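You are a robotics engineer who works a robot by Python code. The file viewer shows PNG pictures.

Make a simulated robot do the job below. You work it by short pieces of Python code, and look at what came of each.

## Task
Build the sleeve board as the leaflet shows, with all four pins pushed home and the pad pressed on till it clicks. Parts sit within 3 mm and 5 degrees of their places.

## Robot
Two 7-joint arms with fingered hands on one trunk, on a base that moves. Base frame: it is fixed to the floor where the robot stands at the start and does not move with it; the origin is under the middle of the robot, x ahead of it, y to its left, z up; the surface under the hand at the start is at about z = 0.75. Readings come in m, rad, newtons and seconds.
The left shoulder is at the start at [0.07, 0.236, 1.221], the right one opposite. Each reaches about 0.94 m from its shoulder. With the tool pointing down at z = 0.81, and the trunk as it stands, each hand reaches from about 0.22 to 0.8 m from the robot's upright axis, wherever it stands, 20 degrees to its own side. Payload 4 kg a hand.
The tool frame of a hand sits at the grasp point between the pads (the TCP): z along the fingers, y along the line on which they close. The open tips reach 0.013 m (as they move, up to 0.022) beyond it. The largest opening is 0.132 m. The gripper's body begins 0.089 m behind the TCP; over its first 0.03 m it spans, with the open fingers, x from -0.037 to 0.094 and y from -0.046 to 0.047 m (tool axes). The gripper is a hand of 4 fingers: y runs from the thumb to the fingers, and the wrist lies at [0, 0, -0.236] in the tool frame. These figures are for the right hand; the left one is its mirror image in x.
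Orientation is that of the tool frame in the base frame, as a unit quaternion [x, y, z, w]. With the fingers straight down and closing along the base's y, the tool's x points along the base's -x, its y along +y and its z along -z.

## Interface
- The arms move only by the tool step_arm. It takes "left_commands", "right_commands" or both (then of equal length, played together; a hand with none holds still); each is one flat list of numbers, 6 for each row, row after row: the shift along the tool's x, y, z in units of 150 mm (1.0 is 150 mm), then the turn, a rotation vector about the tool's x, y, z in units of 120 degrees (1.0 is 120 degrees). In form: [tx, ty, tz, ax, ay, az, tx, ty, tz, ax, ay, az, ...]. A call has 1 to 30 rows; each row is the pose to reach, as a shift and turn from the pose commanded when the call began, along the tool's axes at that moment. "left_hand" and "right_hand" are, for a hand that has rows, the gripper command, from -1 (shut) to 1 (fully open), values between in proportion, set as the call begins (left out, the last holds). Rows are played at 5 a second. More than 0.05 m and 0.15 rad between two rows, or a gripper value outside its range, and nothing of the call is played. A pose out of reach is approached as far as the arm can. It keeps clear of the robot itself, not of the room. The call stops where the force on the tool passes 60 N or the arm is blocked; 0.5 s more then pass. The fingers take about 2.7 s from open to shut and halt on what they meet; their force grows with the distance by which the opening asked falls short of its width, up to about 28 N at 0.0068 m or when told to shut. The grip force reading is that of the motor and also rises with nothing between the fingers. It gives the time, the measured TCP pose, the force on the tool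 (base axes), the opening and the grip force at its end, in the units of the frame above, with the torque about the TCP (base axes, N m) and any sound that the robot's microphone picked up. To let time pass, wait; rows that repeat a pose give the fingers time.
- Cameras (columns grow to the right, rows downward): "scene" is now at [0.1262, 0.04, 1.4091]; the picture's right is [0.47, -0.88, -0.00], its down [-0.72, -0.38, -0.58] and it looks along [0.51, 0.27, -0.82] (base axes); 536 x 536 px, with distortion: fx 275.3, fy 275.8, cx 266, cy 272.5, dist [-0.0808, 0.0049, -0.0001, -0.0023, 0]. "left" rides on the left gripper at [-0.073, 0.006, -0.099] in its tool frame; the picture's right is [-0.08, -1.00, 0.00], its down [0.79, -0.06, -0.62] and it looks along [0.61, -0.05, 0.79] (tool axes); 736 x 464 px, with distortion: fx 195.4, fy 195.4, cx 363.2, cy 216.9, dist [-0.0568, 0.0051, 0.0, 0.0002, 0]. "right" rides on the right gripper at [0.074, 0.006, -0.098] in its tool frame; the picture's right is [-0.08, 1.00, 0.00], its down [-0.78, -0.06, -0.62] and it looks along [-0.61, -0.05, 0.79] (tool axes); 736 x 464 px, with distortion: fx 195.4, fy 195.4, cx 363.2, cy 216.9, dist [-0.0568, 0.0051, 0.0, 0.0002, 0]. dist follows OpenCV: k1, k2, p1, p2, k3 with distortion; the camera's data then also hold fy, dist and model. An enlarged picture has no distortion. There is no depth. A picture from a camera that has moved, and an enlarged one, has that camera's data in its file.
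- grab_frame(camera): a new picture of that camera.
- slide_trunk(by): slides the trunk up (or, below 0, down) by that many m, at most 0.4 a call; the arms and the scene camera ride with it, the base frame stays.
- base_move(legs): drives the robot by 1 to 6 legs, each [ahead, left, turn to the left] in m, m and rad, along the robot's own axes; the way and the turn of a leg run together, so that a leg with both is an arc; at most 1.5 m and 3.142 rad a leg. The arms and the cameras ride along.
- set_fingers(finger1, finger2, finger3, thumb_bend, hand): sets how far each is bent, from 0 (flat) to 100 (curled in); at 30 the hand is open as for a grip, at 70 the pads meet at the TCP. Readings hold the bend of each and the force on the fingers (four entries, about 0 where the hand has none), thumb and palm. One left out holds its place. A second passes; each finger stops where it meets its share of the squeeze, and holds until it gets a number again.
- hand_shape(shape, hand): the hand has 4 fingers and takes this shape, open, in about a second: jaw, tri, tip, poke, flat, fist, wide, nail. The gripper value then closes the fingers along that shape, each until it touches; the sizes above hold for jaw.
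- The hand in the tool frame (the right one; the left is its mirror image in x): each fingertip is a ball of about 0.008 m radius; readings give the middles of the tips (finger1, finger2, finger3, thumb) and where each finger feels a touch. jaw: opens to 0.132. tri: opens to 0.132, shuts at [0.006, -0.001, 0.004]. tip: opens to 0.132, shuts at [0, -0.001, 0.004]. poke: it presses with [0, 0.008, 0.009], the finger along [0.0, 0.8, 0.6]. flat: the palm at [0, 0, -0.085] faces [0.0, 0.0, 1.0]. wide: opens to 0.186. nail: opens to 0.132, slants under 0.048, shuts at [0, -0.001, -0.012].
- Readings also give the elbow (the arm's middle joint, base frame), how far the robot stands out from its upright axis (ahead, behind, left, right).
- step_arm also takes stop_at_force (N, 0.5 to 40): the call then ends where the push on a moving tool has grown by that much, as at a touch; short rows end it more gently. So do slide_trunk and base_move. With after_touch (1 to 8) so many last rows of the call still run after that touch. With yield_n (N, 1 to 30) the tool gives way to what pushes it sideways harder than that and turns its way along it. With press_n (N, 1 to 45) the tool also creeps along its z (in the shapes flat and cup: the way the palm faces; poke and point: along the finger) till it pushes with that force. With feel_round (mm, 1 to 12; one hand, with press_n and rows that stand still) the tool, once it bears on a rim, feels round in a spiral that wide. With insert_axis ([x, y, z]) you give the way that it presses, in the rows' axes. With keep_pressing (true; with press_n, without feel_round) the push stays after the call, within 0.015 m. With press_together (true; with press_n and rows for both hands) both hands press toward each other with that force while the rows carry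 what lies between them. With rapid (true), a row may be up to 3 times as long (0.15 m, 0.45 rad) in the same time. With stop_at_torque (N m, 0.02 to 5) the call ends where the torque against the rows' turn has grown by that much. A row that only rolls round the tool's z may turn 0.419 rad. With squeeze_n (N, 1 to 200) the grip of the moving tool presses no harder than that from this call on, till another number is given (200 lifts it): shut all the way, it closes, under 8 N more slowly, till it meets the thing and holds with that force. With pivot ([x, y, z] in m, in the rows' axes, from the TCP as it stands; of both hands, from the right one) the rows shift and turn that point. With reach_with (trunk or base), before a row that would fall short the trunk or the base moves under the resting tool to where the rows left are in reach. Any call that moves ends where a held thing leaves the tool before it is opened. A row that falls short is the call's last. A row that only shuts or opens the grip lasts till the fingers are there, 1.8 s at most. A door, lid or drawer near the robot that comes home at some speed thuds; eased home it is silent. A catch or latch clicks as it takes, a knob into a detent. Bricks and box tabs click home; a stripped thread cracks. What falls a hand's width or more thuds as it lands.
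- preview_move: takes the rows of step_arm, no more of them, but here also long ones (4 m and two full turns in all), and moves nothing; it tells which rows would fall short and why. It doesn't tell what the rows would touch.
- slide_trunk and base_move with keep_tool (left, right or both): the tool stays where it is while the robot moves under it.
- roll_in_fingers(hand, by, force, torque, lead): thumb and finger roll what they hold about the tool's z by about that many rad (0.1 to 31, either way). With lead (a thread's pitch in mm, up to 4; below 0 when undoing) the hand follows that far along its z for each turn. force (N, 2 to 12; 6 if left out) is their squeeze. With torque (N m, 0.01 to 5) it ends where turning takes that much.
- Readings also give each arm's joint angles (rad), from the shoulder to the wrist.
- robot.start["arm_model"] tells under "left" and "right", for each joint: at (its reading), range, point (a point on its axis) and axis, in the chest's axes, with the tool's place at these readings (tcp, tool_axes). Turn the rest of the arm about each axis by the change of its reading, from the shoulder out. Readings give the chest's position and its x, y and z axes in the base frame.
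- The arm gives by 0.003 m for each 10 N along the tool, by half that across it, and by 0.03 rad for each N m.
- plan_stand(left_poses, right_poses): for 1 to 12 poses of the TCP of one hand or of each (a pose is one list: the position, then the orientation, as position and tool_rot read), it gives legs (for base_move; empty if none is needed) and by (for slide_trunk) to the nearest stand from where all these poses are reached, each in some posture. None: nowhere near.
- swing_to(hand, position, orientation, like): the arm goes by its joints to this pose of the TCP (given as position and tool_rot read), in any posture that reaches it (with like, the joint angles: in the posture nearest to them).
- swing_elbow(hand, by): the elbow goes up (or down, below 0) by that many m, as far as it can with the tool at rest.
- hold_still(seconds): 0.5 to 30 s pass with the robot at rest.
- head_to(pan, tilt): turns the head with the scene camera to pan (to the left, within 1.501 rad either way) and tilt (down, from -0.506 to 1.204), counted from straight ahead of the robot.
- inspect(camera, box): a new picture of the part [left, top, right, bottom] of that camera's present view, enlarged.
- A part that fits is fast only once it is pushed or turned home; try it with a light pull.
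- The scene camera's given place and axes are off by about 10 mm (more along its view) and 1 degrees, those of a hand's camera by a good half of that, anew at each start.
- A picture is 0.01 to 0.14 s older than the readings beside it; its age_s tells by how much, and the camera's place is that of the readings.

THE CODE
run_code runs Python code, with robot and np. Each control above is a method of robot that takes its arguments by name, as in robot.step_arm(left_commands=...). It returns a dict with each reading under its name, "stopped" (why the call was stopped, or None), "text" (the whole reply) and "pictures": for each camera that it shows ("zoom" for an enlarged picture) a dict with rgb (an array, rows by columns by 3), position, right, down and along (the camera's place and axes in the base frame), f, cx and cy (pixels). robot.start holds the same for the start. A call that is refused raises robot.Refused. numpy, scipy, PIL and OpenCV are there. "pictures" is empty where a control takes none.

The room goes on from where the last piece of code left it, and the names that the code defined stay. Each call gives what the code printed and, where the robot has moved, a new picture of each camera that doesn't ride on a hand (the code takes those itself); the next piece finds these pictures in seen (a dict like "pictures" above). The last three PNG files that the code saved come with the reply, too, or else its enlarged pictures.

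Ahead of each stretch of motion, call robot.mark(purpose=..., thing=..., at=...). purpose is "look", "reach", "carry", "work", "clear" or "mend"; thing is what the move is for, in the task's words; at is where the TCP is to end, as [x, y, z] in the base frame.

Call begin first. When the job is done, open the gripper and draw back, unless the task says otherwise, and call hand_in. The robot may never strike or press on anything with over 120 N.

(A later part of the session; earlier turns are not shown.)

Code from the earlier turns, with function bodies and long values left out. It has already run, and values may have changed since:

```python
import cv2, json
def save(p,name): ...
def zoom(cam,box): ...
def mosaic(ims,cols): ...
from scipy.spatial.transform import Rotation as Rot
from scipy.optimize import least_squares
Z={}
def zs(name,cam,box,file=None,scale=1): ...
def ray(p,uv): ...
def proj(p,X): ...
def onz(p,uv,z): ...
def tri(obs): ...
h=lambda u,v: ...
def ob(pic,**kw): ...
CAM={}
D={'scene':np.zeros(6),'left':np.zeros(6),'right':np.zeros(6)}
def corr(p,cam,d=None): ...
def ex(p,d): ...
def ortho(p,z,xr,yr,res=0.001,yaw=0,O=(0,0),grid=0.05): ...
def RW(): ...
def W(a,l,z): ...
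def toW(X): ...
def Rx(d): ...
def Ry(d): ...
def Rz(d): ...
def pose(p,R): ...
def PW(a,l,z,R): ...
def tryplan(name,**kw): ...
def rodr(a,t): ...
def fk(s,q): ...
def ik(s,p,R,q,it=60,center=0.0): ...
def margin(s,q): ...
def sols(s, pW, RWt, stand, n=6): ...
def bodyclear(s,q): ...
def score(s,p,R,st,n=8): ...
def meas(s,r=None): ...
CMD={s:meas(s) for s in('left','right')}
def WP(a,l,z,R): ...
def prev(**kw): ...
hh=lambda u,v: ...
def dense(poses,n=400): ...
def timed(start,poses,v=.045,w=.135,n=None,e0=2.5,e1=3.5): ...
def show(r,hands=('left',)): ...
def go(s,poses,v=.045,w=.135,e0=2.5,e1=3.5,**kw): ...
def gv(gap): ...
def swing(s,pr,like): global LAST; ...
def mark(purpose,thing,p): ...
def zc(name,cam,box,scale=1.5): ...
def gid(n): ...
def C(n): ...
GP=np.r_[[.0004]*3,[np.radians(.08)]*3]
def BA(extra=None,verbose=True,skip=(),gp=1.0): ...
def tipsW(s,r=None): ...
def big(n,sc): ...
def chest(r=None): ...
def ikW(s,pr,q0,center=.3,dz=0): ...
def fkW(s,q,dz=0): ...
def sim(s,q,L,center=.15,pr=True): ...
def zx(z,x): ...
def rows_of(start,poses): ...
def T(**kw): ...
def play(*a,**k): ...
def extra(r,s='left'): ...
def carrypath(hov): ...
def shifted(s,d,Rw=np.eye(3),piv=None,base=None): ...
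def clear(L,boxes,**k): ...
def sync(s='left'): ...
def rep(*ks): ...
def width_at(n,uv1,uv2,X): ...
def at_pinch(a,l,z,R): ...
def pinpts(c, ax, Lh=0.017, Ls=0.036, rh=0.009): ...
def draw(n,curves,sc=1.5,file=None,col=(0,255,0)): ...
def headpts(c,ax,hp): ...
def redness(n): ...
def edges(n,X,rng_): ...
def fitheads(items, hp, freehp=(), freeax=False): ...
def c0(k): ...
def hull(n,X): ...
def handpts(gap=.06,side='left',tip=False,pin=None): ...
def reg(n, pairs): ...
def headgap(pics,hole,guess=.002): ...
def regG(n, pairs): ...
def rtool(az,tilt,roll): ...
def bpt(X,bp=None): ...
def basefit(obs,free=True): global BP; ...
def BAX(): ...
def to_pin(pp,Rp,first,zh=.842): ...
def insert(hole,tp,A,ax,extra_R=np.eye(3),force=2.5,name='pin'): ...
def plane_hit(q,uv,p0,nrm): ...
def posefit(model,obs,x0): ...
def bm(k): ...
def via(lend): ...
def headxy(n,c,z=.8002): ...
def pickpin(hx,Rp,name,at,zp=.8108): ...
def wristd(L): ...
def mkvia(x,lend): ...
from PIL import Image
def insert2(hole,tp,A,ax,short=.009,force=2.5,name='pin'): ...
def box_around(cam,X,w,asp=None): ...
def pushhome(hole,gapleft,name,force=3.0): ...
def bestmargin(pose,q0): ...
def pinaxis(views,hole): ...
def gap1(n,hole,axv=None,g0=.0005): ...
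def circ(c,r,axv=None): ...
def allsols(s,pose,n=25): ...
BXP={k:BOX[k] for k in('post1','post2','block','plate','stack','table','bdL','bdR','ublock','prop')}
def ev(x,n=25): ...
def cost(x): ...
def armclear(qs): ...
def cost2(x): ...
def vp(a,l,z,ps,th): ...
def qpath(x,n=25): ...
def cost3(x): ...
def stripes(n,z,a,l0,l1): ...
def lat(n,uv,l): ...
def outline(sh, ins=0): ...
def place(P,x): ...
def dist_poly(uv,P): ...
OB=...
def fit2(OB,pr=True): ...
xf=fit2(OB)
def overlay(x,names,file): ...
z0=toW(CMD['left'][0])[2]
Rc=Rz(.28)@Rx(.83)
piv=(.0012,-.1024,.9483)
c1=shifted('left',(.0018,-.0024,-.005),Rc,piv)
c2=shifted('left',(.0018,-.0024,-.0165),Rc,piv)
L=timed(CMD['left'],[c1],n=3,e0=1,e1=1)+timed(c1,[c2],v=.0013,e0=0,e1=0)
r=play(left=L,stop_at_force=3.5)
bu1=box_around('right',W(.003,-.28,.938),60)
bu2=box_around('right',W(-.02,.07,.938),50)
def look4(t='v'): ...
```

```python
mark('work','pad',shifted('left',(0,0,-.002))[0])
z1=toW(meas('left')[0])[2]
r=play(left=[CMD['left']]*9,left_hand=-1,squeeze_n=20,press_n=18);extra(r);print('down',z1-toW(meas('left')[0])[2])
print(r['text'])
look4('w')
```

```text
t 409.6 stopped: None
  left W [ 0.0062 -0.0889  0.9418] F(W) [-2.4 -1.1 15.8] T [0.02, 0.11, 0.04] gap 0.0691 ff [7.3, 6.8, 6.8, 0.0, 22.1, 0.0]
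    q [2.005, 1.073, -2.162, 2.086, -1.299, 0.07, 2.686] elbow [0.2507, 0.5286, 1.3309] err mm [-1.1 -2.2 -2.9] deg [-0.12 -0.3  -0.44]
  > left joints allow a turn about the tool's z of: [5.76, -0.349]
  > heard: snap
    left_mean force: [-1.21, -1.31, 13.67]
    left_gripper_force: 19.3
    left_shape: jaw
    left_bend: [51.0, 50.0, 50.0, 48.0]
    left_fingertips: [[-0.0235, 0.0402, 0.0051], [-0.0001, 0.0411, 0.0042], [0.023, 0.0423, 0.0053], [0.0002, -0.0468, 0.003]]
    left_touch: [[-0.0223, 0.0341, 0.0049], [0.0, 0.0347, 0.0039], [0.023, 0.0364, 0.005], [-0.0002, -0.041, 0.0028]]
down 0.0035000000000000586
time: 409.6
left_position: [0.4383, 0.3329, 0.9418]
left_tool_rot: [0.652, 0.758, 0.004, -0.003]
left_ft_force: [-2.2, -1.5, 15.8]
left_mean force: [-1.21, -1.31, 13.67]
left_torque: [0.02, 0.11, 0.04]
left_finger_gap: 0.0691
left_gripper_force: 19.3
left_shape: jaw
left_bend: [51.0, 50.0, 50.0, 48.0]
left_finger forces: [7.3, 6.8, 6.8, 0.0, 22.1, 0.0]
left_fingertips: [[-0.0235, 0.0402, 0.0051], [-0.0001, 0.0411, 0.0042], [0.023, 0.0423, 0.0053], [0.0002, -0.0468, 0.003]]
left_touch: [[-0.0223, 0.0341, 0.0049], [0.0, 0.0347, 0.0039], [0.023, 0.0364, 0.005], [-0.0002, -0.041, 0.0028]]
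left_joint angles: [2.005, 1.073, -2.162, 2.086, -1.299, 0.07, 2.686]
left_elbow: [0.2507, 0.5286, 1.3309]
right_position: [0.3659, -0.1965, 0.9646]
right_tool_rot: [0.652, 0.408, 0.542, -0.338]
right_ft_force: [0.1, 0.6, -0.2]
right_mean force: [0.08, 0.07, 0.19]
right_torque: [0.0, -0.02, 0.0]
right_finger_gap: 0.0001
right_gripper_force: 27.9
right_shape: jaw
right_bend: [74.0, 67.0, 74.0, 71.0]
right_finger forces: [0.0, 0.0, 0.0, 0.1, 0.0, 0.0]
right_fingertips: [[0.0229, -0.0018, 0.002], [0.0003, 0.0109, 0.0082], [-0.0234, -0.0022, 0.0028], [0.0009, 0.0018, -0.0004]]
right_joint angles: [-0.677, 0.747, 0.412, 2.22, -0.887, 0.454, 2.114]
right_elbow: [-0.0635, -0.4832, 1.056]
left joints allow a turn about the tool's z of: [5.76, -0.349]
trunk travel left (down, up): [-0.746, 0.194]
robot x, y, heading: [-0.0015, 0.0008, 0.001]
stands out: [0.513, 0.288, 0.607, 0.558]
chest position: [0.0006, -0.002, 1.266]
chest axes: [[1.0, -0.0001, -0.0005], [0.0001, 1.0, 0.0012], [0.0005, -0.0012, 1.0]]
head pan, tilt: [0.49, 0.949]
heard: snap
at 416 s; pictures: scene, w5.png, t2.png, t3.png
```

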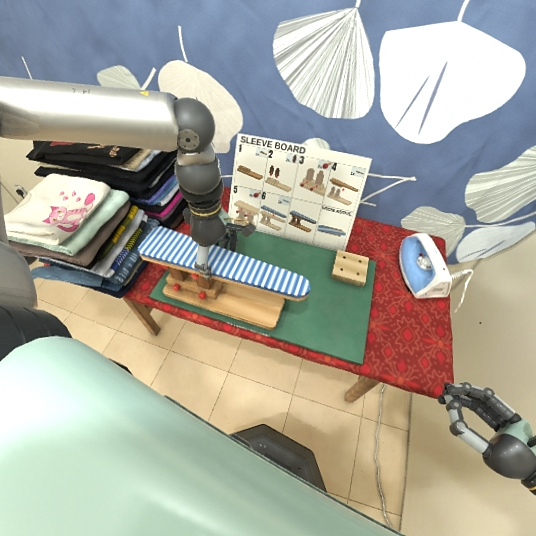

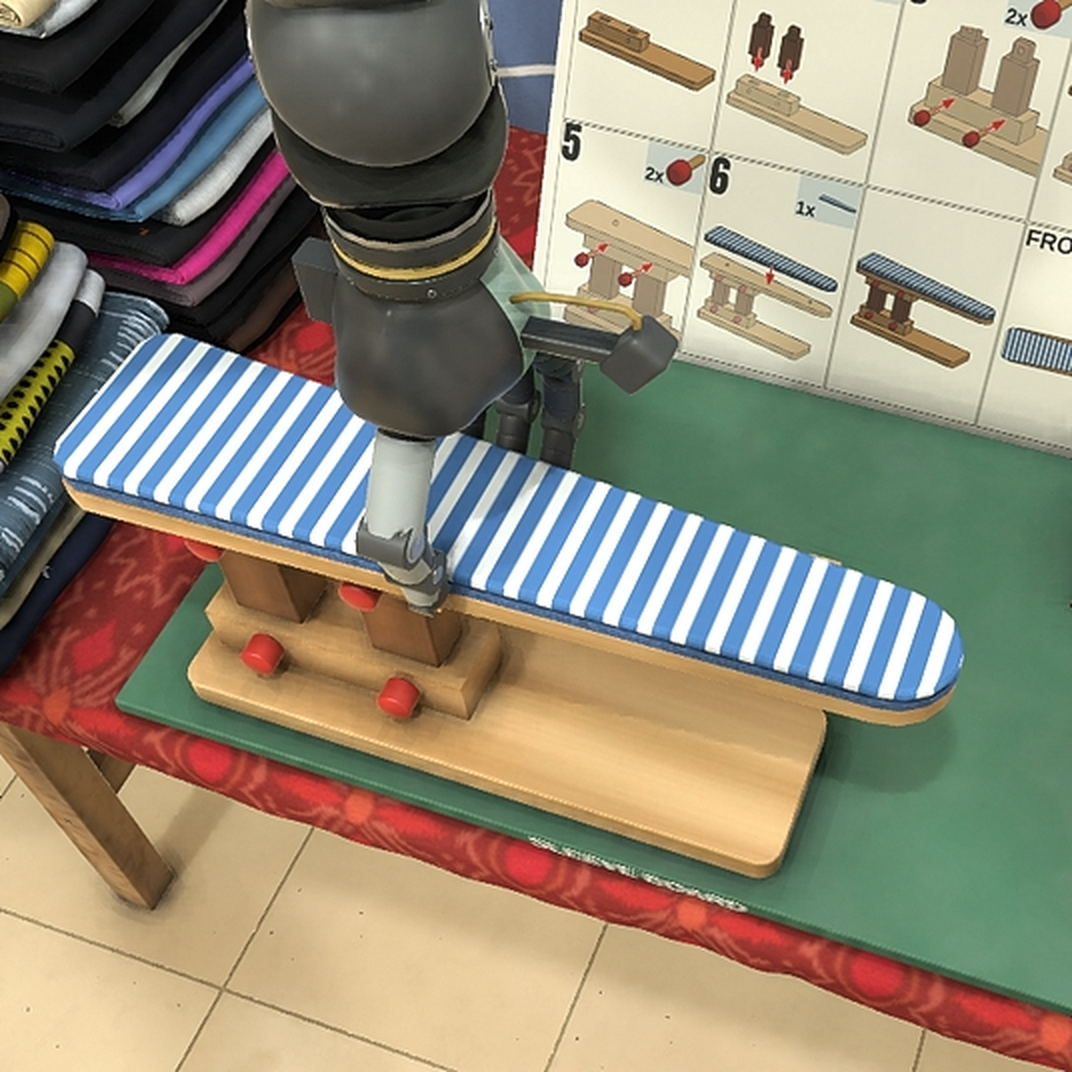

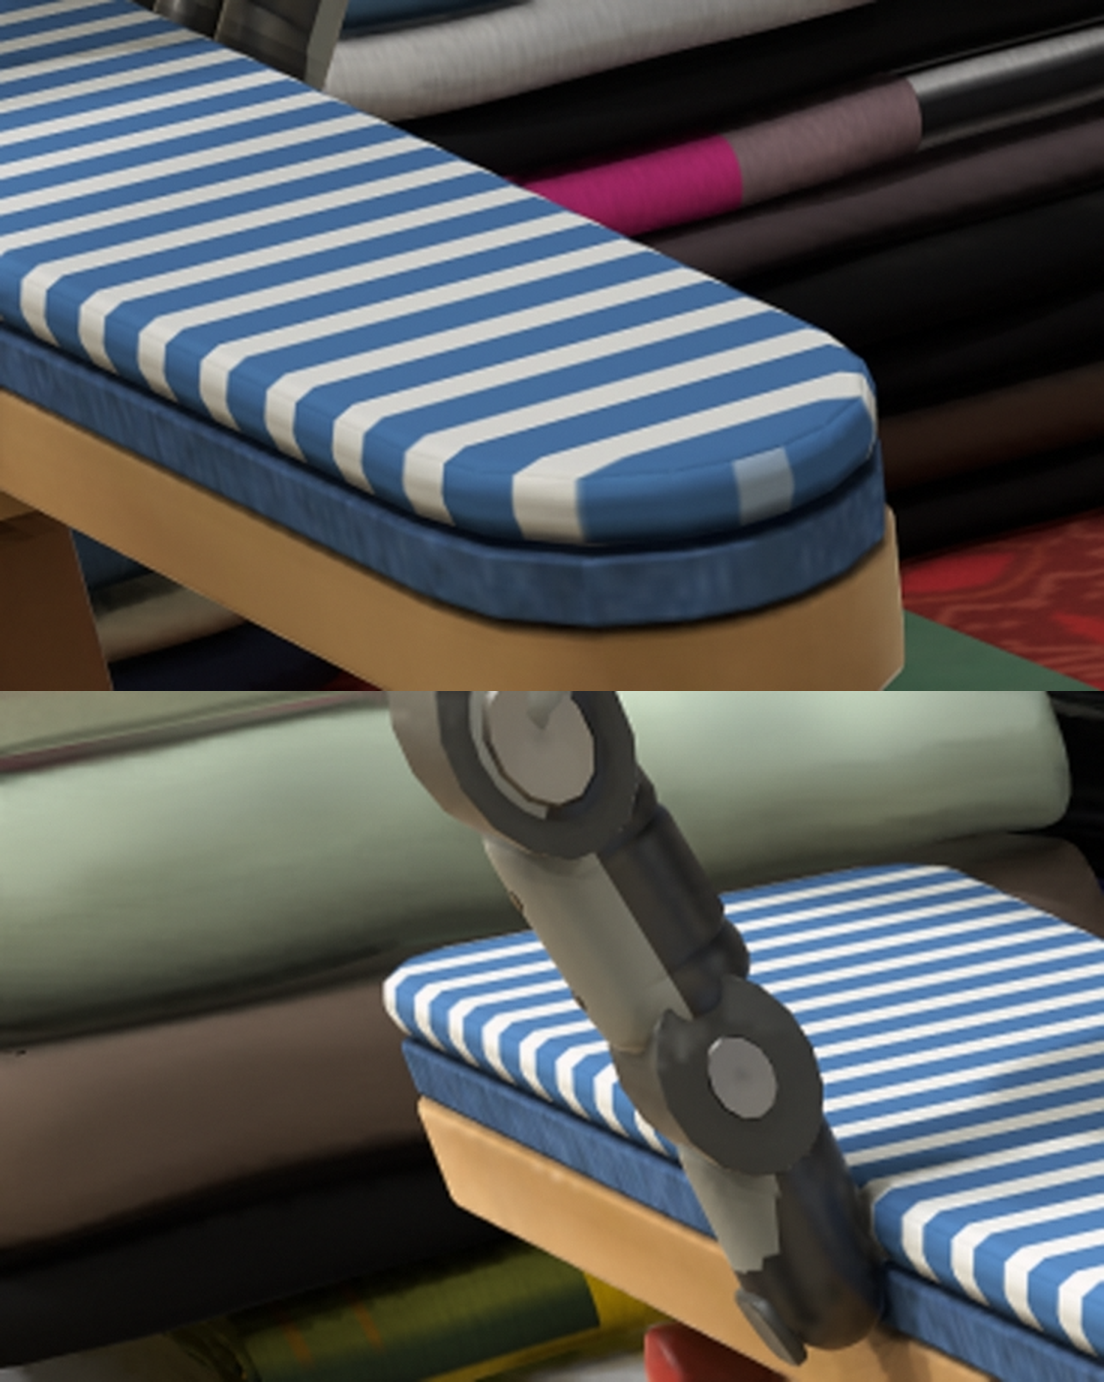

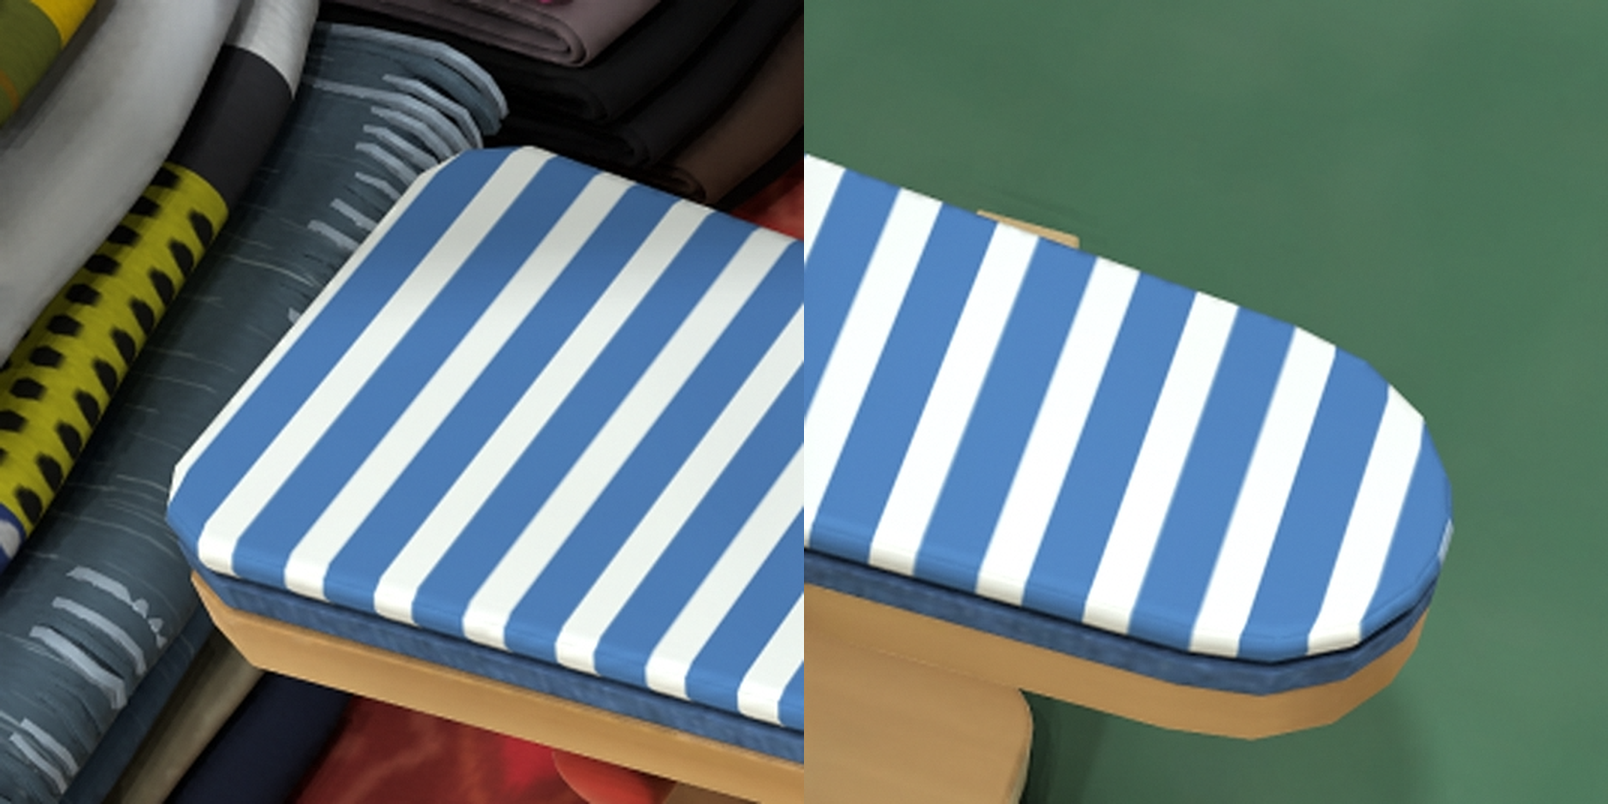

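```python
r=robot.hold_still(seconds=.5);LAST=r;show(r);extra(r)
```

```text
t 418.6 stopped: None
  left W [ 0.0064 -0.0888  0.9418] F(W) [-1.3 -2.  16.2] T [0.01, -0.01, 0.05] gap 0.0692 ff [6.8, 6.4, 7.1, 0.1, 21.5, 0.0]
    q [2.005, 1.073, -2.162, 2.087, -1.299, 0.068, 2.686] elbow [0.2488, 0.5288, 1.3314] err mm [0.2 0.2 0. ] deg [-0.01 -0.16 -0.  ]
    left_mean force: [-0.94, -1.2, 16.14]
    left_gripper_force: 19.8
    left_shape: jaw
    left_bend: [51.0, 50.0, 50.0, 48.0]
    left_fingertips: [[-0.0235, 0.0402, 0.0051], [-0.0006, 0.041, 0.0052], [0.023, 0.0423, 0.0053], [0.0002, -0.0468, 0.003]]
    left_touch: [[-0.0231, 0.0342, 0.0045], [0.0009, 0.0348, 0.0057], [0.0237, 0.0374, 0.0052], [-0.0002, -0.041, 0.0031]]
at 419 s; pictures: scene
```

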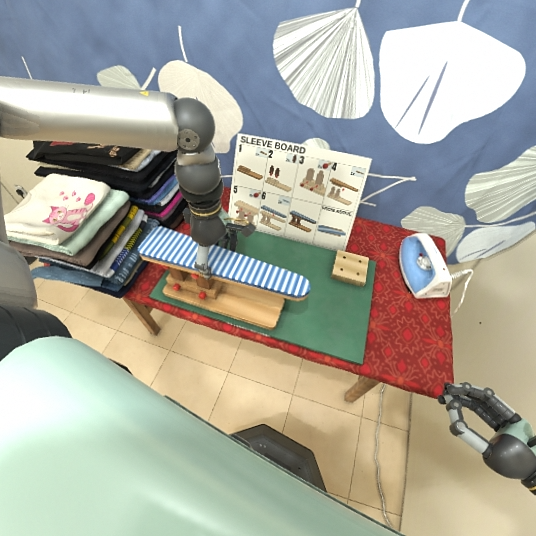

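```python
up=shifted('left',(0,.0015,.0098))
mark('work','pad',up[0])
r=play(left=timed(CMD['left'],[up],n=7,e0=1,e1=2.5)+[up]*2,stop_at_force=20.5);extra(r)
look4('x')
```

```text
t 421.4 stopped: None
  left W [ 0.0064 -0.0866  0.9444] F(W) [ 1.  -0.7 -0.8] T [-0.08, -0.09, 0.01] gap 0.0697 ff [7.4, 6.5, 6.4, 0.1, 19.4, 0.0]
    q [2.014, 1.079, -2.159, 2.094, -1.314, 0.073, 2.688] elbow [0.2474, 0.5294, 1.3296] err mm [ 0.3  0.9 -7.2] deg [0.25 0.06 0.16]
  > left joints allow a turn about the tool's z of: [5.76, -0.349]
    left_mean force: [1.42, -1.42, -1.18]
    left_gripper_force: 19.6
    left_shape: jaw
    left_bend: [51.0, 50.0, 49.0, 48.0]
    left_fingertips: [[-0.0235, 0.0402, 0.0051], [-0.0006, 0.041, 0.0052], [0.023, 0.0423, 0.0053], [0.0002, -0.0468, 0.003]]
    left_touch: [[-0.0223, 0.0345, 0.005], [0.0003, 0.0361, 0.0045], [0.0233, 0.0374, 0.0052], [-0.0003, -0.0399, 0.0036]]
at 428 s; pictures: scene, x5.png, t2.png, t3.png
```

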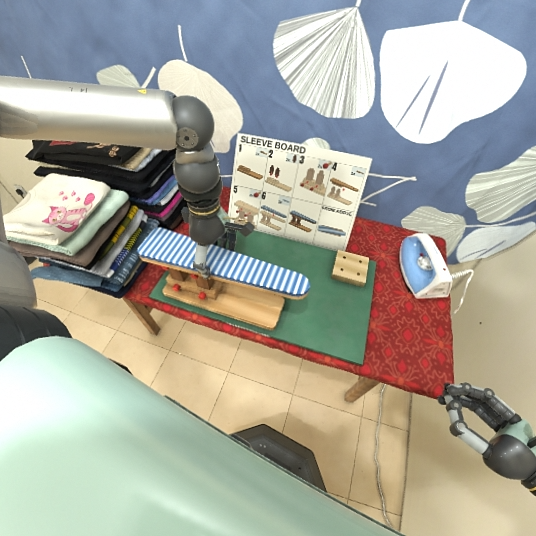

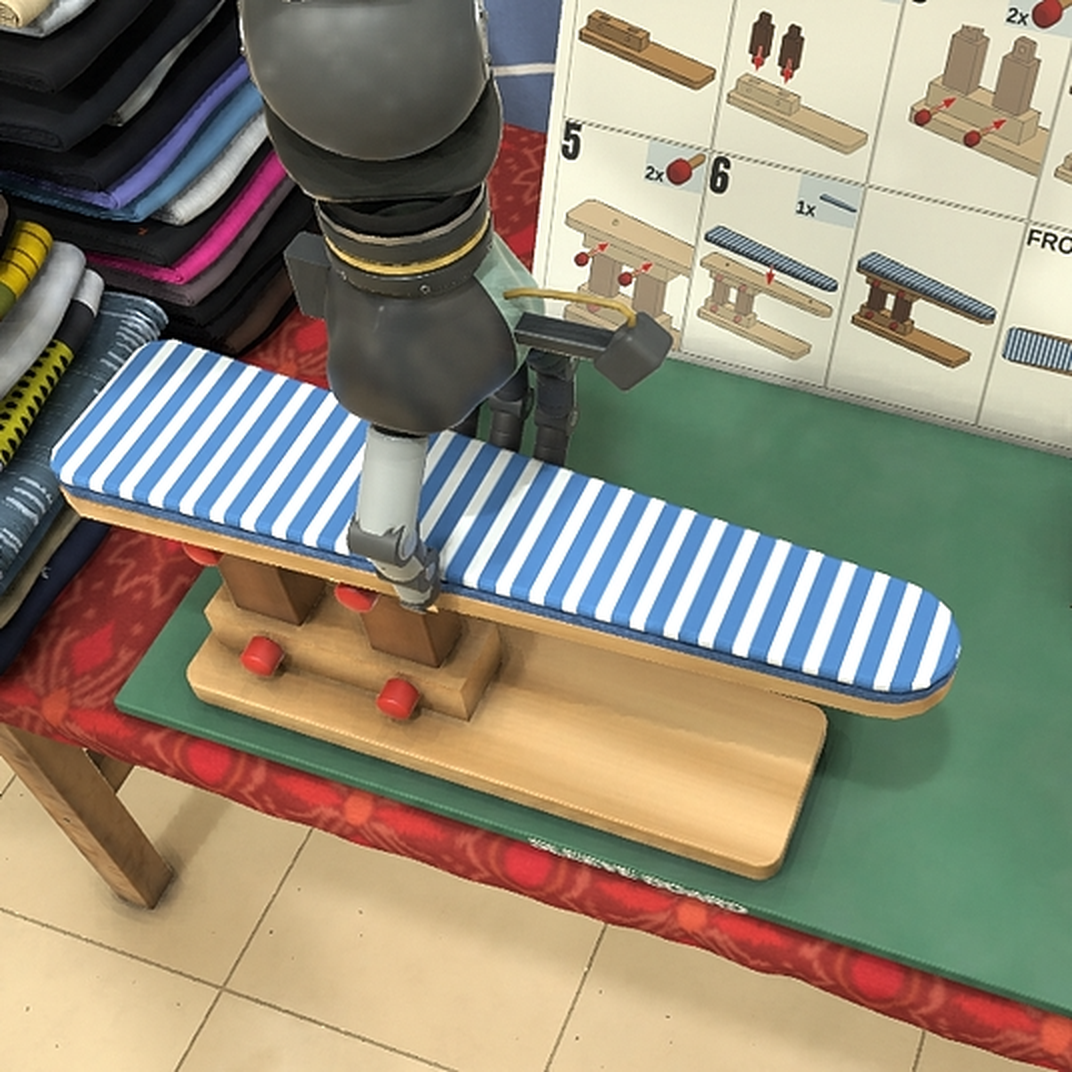

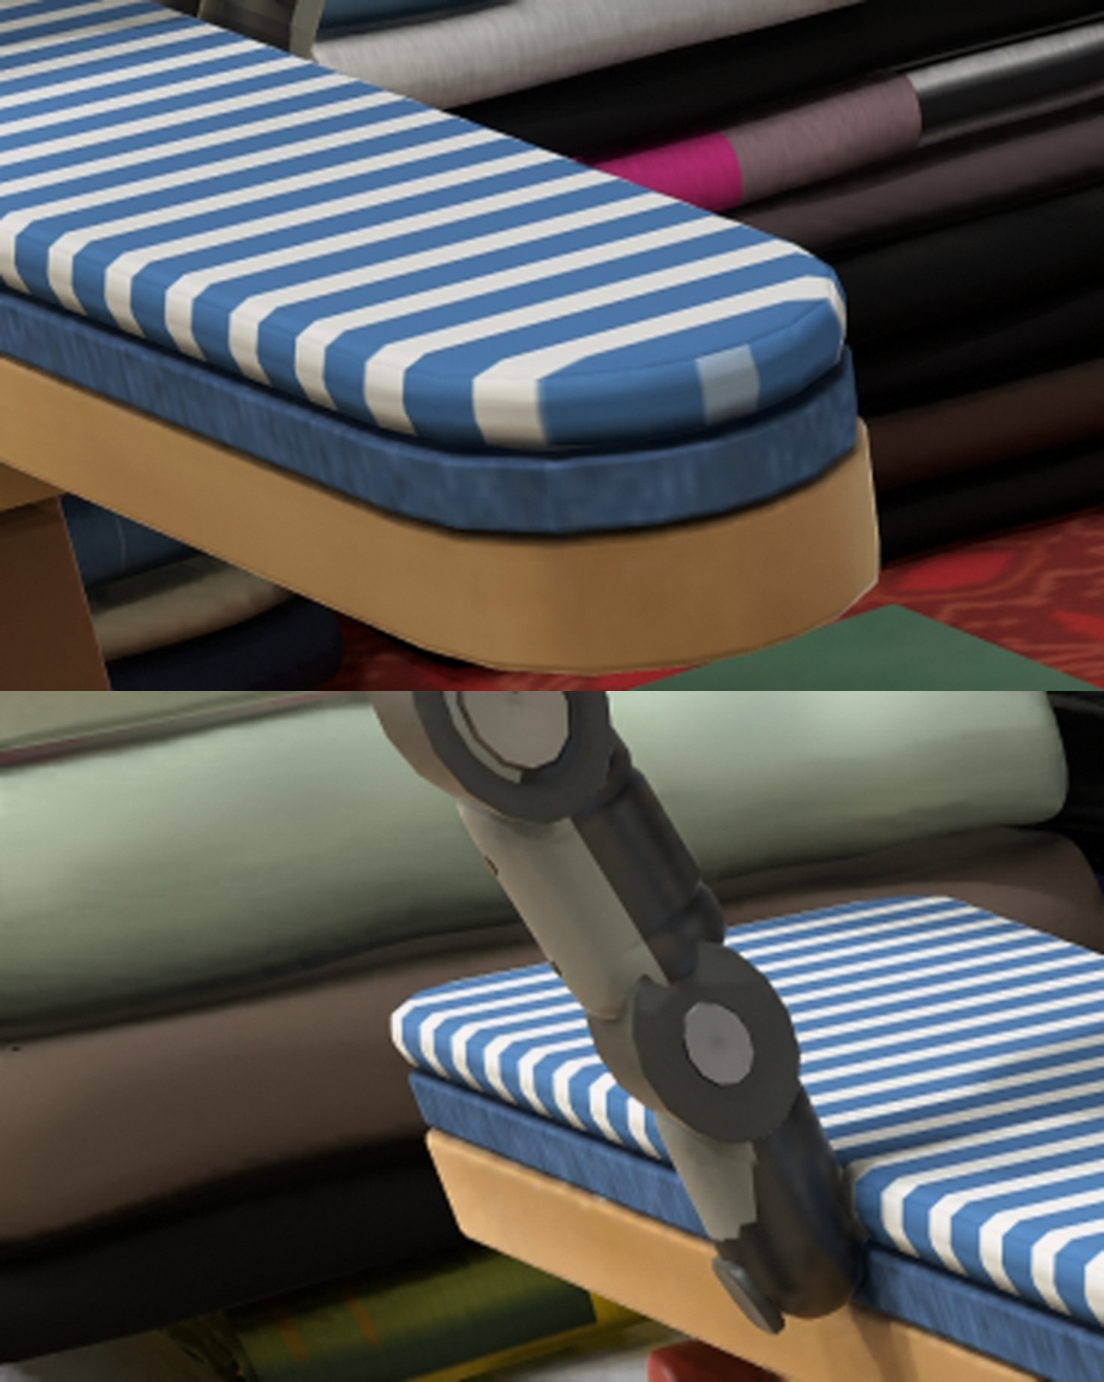

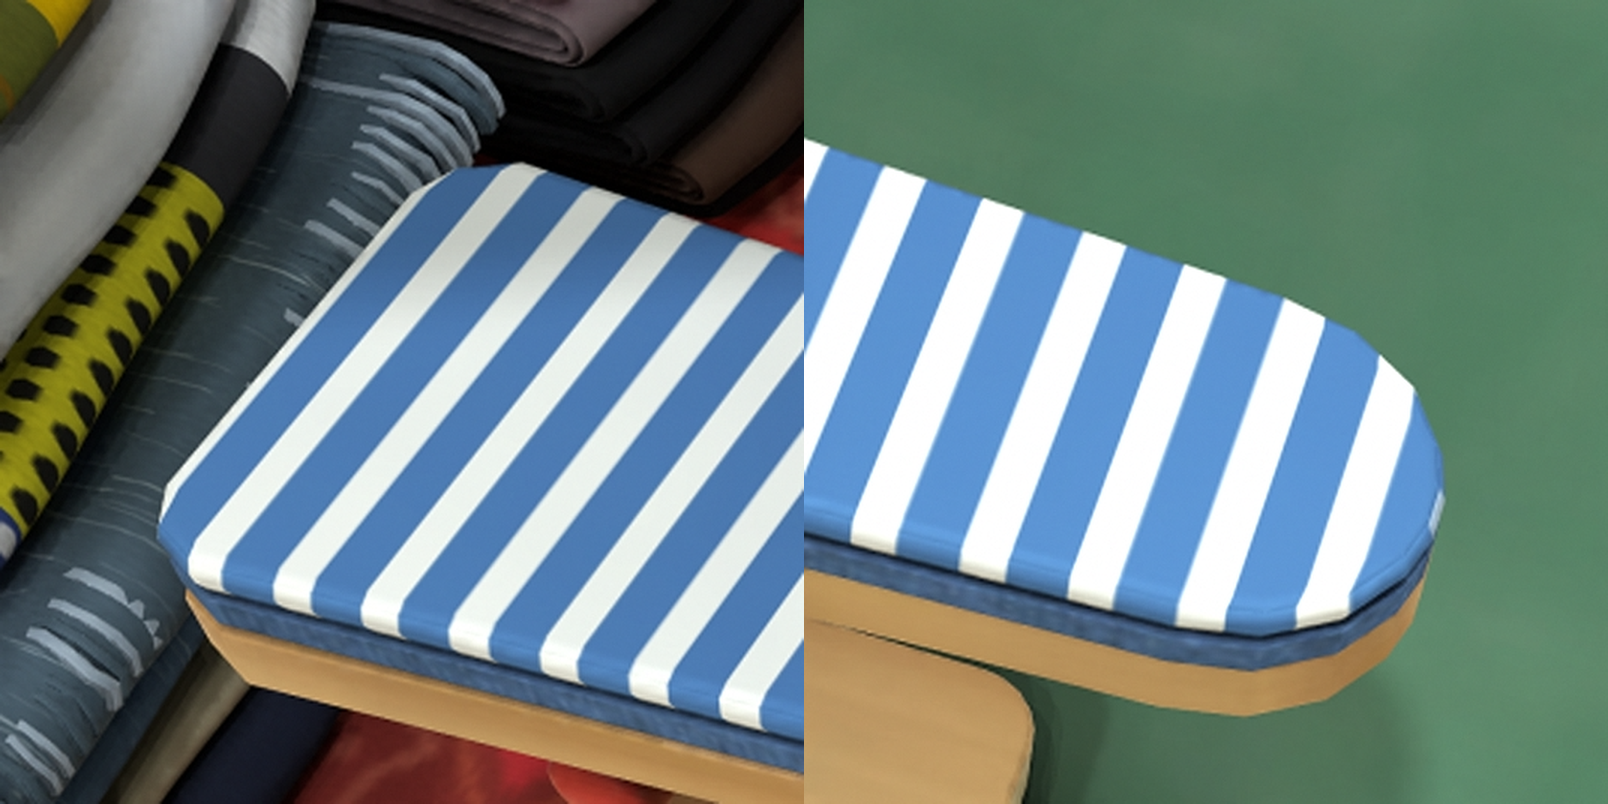

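```python
sync()
up=shifted('left',(0,0,.004))
r=play(left=timed(CMD['left'],[up],n=6,e0=1,e1=1)+[up]*2,stop_at_force=3.2);extra(r)
look4('y')
```

```text
t 431.0 stopped: stopped in row 4 (left hand): the force on the tool changed by as much as was asked; the commanded pose now lies on the row's line, as far along as the tool got
  left W [ 0.0067 -0.0861  0.9446] F(W) [ 0.7 -1.6 -2.8] T [-0.08, -0.06, 0.03] gap 0.0697 ff [7.0, 7.1, 6.4, 0.0, 20.5, 0.0]
    q [2.012, 1.079, -2.157, 2.093, -1.316, 0.075, 2.686] elbow [0.2442, 0.5312, 1.3332] err mm [ 0.3  0.5 -3.8] deg [0. 0. 0.]
  > left joints allow a turn about the tool's z of: [5.76, -0.349]
  > stopped in row 4 (left hand): the force on the tool changed by as much as was asked; the commanded pose now lies on the row's line, as far along as the tool got
    left_gripper_force: 20.1
    left_shape: jaw
    left_bend: [51.0, 50.0, 49.0, 48.0]
    left_fingertips: [[-0.0235, 0.0402, 0.0051], [-0.0006, 0.041, 0.0052], [0.023, 0.0423, 0.0053], [0.0002, -0.0468, 0.003]]
    left_touch: [[-0.023, 0.0351, 0.0056], [-0.0002, 0.0357, 0.0051], [0.0233, 0.0367, 0.0053], [-0.0003, -0.0401, 0.0027]]
at 437 s; pictures: scene, y5.png, t2.png, t3.png
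```

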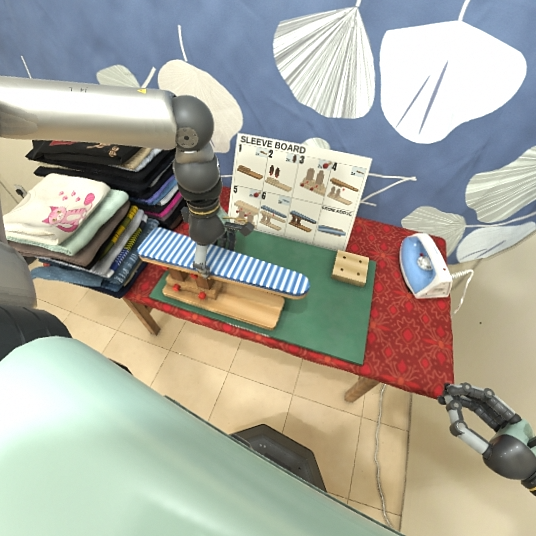

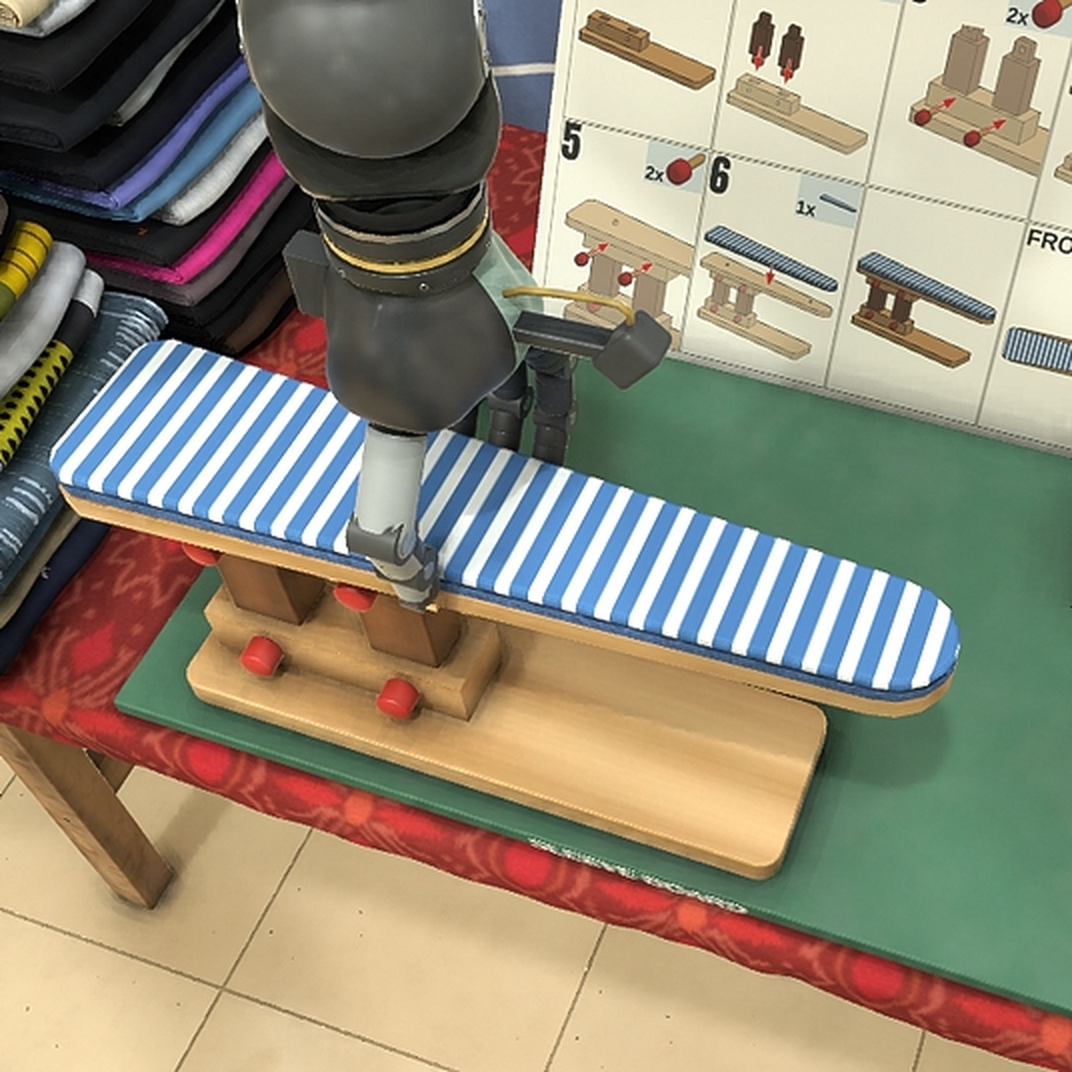

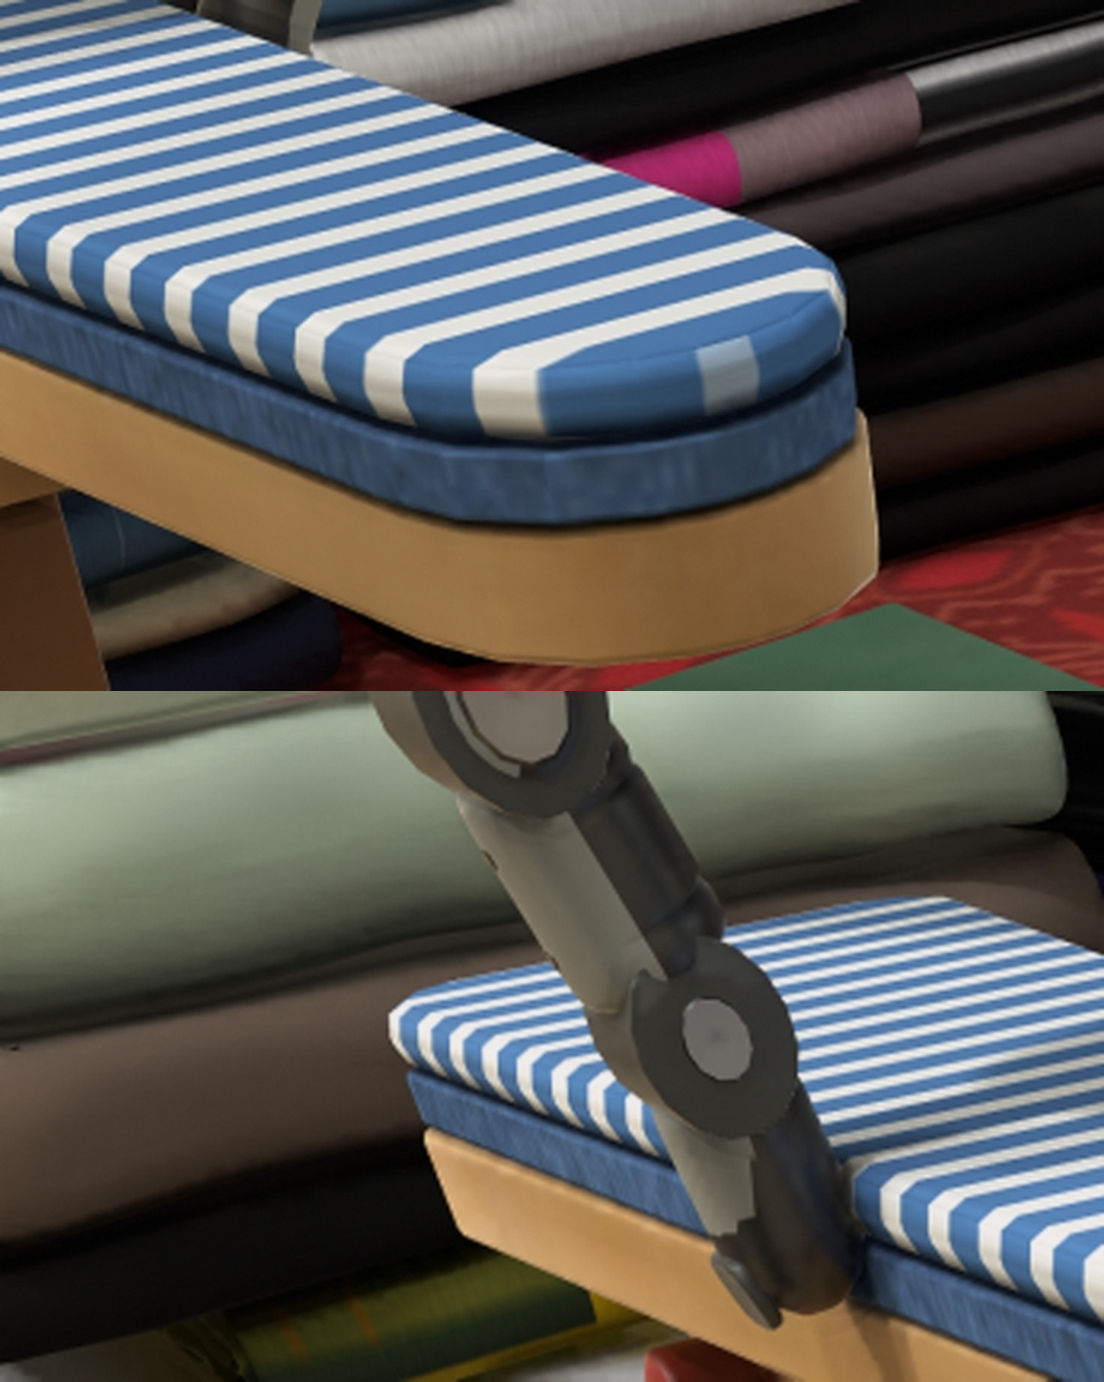

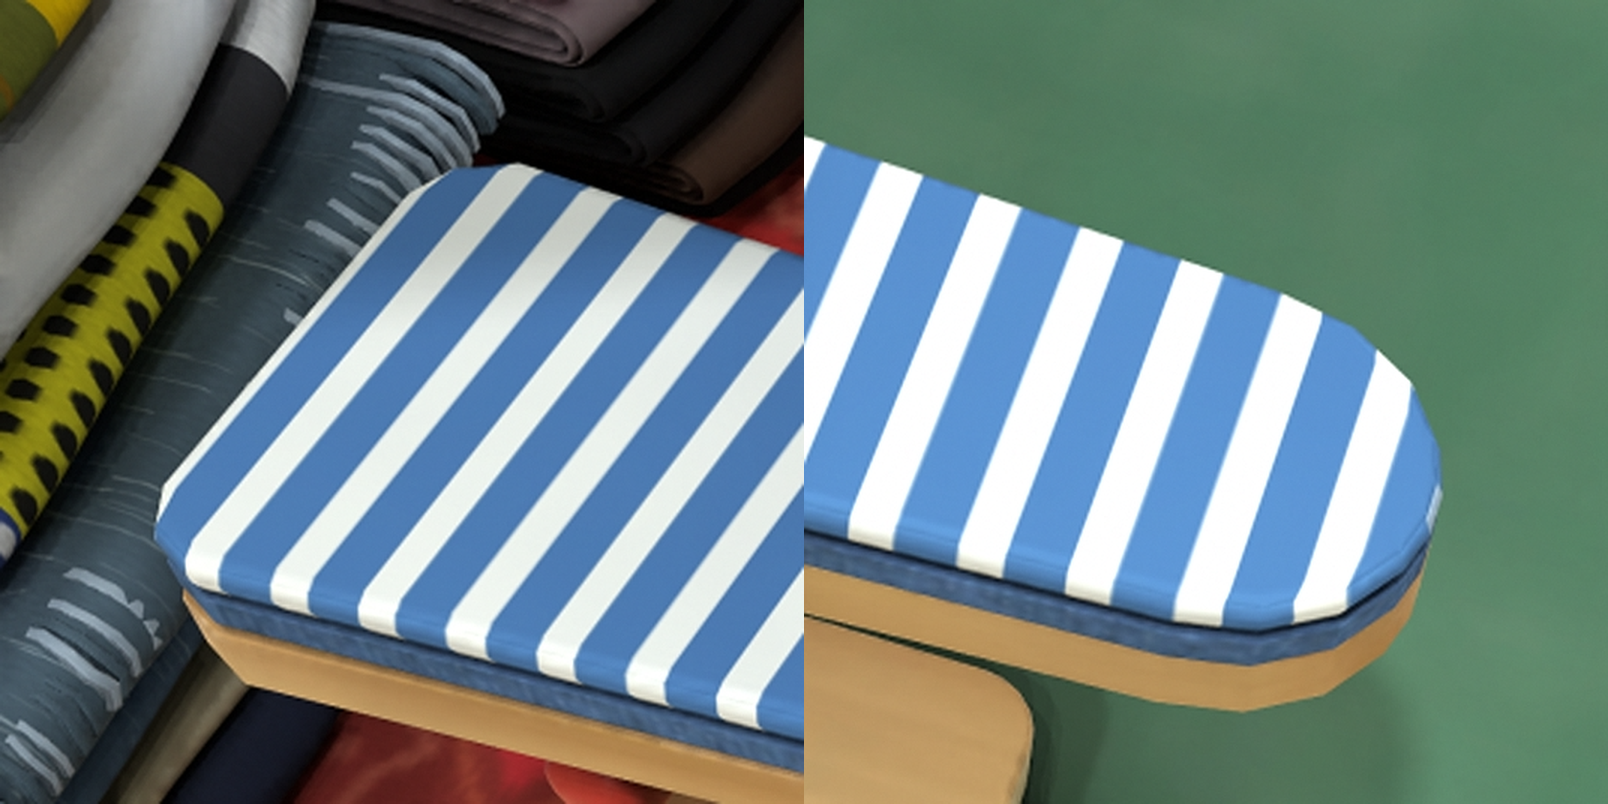

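```python
sync()
dn1=shifted('left',(0,-.0005,-.0012))
u1_=shifted('left',(0,0,.035));u2_=shifted('left',(-.035,-.03,.085),Rx(-12)@Ry(-8));u3_=shifted('left',(-.075,-.06,.115),Rx(-24)@Ry(-14))
Lr=[dn1]*4+timed(dn1,[u1_,u2_,u3_],v=.022,w=.08,e0=3,e1=3)
print(len(Lr));qs=sim('left',np.array(LAST['left_joint angles']),Lr)
rr=prev(left=Lr);print(rr['text'])
BXF=dict(BXP);BXF['pad']=((-.044,-.317,.93),(.051,.107,.949));print(clear(Lr[8:],BXF,gap=.105))
```

```text
15
     0 [ 1.99  1.08 -2.14  2.08 -1.32  0.07  2.68] 0.0 [0.25 0.53 1.33]
     3 [ 1.96  1.09 -2.1   2.07 -1.34  0.06  2.67] 0.0 [0.25 0.53 1.32]
     6 [ 2.01  1.1  -2.05  2.09 -1.42  0.12  2.68] 0.0 [0.24 0.53 1.33]
     9 [ 2.1   1.3  -1.94  2.31 -1.39  0.16  2.75] 0.0 [0.18 0.56 1.32]
     12 [ 1.95  1.52 -1.63  2.51 -1.32  0.19  2.84] 0.002 [0.12 0.58 1.28]
     14 [ 1.36  1.55 -1.03  2.51 -1.3   0.22  2.82] 0.013 [0.11 0.58 1.28]
left hand would fall short: row 13, 14, 15 (row 13: joint 4 at its end (1 is at the shoulder); short by 0.005 m and 0.017 rad; the last pose is in reach with the trunk moved by -0.1 m; with reach_with the robot looks for a place from which the rows are in reach)
left fingertips at the last pose, as now bent (base frame): [[0.417, 0.252, 1.073], [0.415, 0.274, 1.065], [0.412, 0.295, 1.056], [0.331, 0.253, 1.047]]
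{'post1': (0.1292, 0, 10), 'post2': (0.0917, 0, 10), 'block': (0.1848, 0, 15), 'plate': (0.2088, 0, 15), 'stack': (0.2382, 0, 23), 'table': (0.2307, 0, 15), 'bdL': (0.0574, 0, 15), 'bdR': (0.0612, 0, 15), 'ublock': (0.0866, 0, 10), 'prop': (0.2313, 0, 0), 'upins': (0.1004, 0, 15), 'pad': (0.0491, 0, 15), 'leaf1': (0.3066, 0, 11), 'leaf2': (0.2929, 0, 11), 'leaf3': (0.296, 0, 11), 'rhand': (0.3932, 5, 22)}
at 439 s; pictures: scene
```

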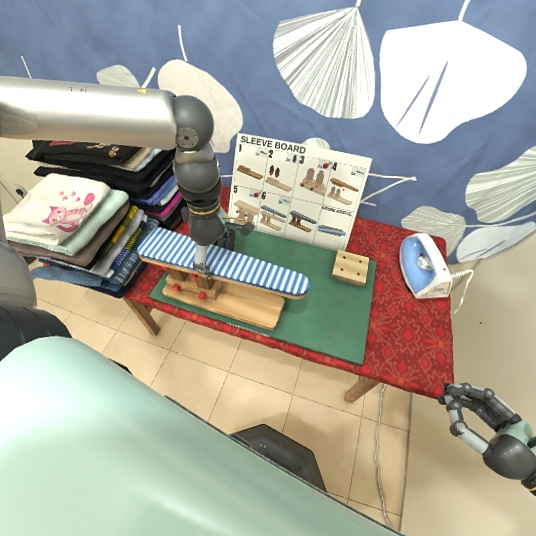

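```python
u1_=shifted('left',(0,0,.035));u2_=shifted('left',(0,-.025,.085),Rx(-10)@Ry(-3));u3_=shifted('left',(0,-.06,.13),Rx(-22)@Ry(-6))
Lr=[dn1]*4+timed(dn1,[u1_,u2_,u3_],v=.022,w=.08,e0=3,e1=3)
rr=prev(left=Lr);print(rr['text'])
if 'every row is in reach' in rr['text']:
    mark('clear','pad',u3_[0])
    r=play(left=Lr,left_hand=gv(.115));extra(r)
    zc('z1','right',box_around('right',W(-.01,0,.855),110));zc('z2','scene',[155,250,225,320],2);zc('z3','scene',[130,165,330,365],2)
```

```text
every row is in reach
left fingertips at the last pose, as now bent (base frame): [[0.492, 0.262, 1.082], [0.489, 0.283, 1.074], [0.487, 0.305, 1.066], [0.403, 0.267, 1.067]]
t 444.8 stopped: None
  left W [ 0.0071 -0.1448  1.0748] F(W) [ 1.  -0.1 -0.9] T [-0.01, 0.01, 0.0] gap 0.1145 ff [0.0, 0.0, 0.0, 0.0, 0.0, 0.0]
    q [2.206, 1.3, -1.948, 2.201, -1.279, 0.349, 2.724] elbow [0.1742, 0.5636, 1.3326] err mm [0.3 1.3 0.2] deg [0.15 0.16 0.07]
  > left joints allow a turn about the tool's z of: [5.76, -0.175]
    left_gripper_force: 0.0
    left_shape: jaw
    left_bend: [35.0, 35.0, 35.0, 35.0]
    left_fingertips: [[-0.0228, 0.0653, 0.0054], [-0.0008, 0.0652, 0.0048], [0.0237, 0.0665, 0.0042], [0.0002, -0.0667, 0.0035]]
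at 449 s; pictures: scene, z1.png, z2.png, z3.png
```

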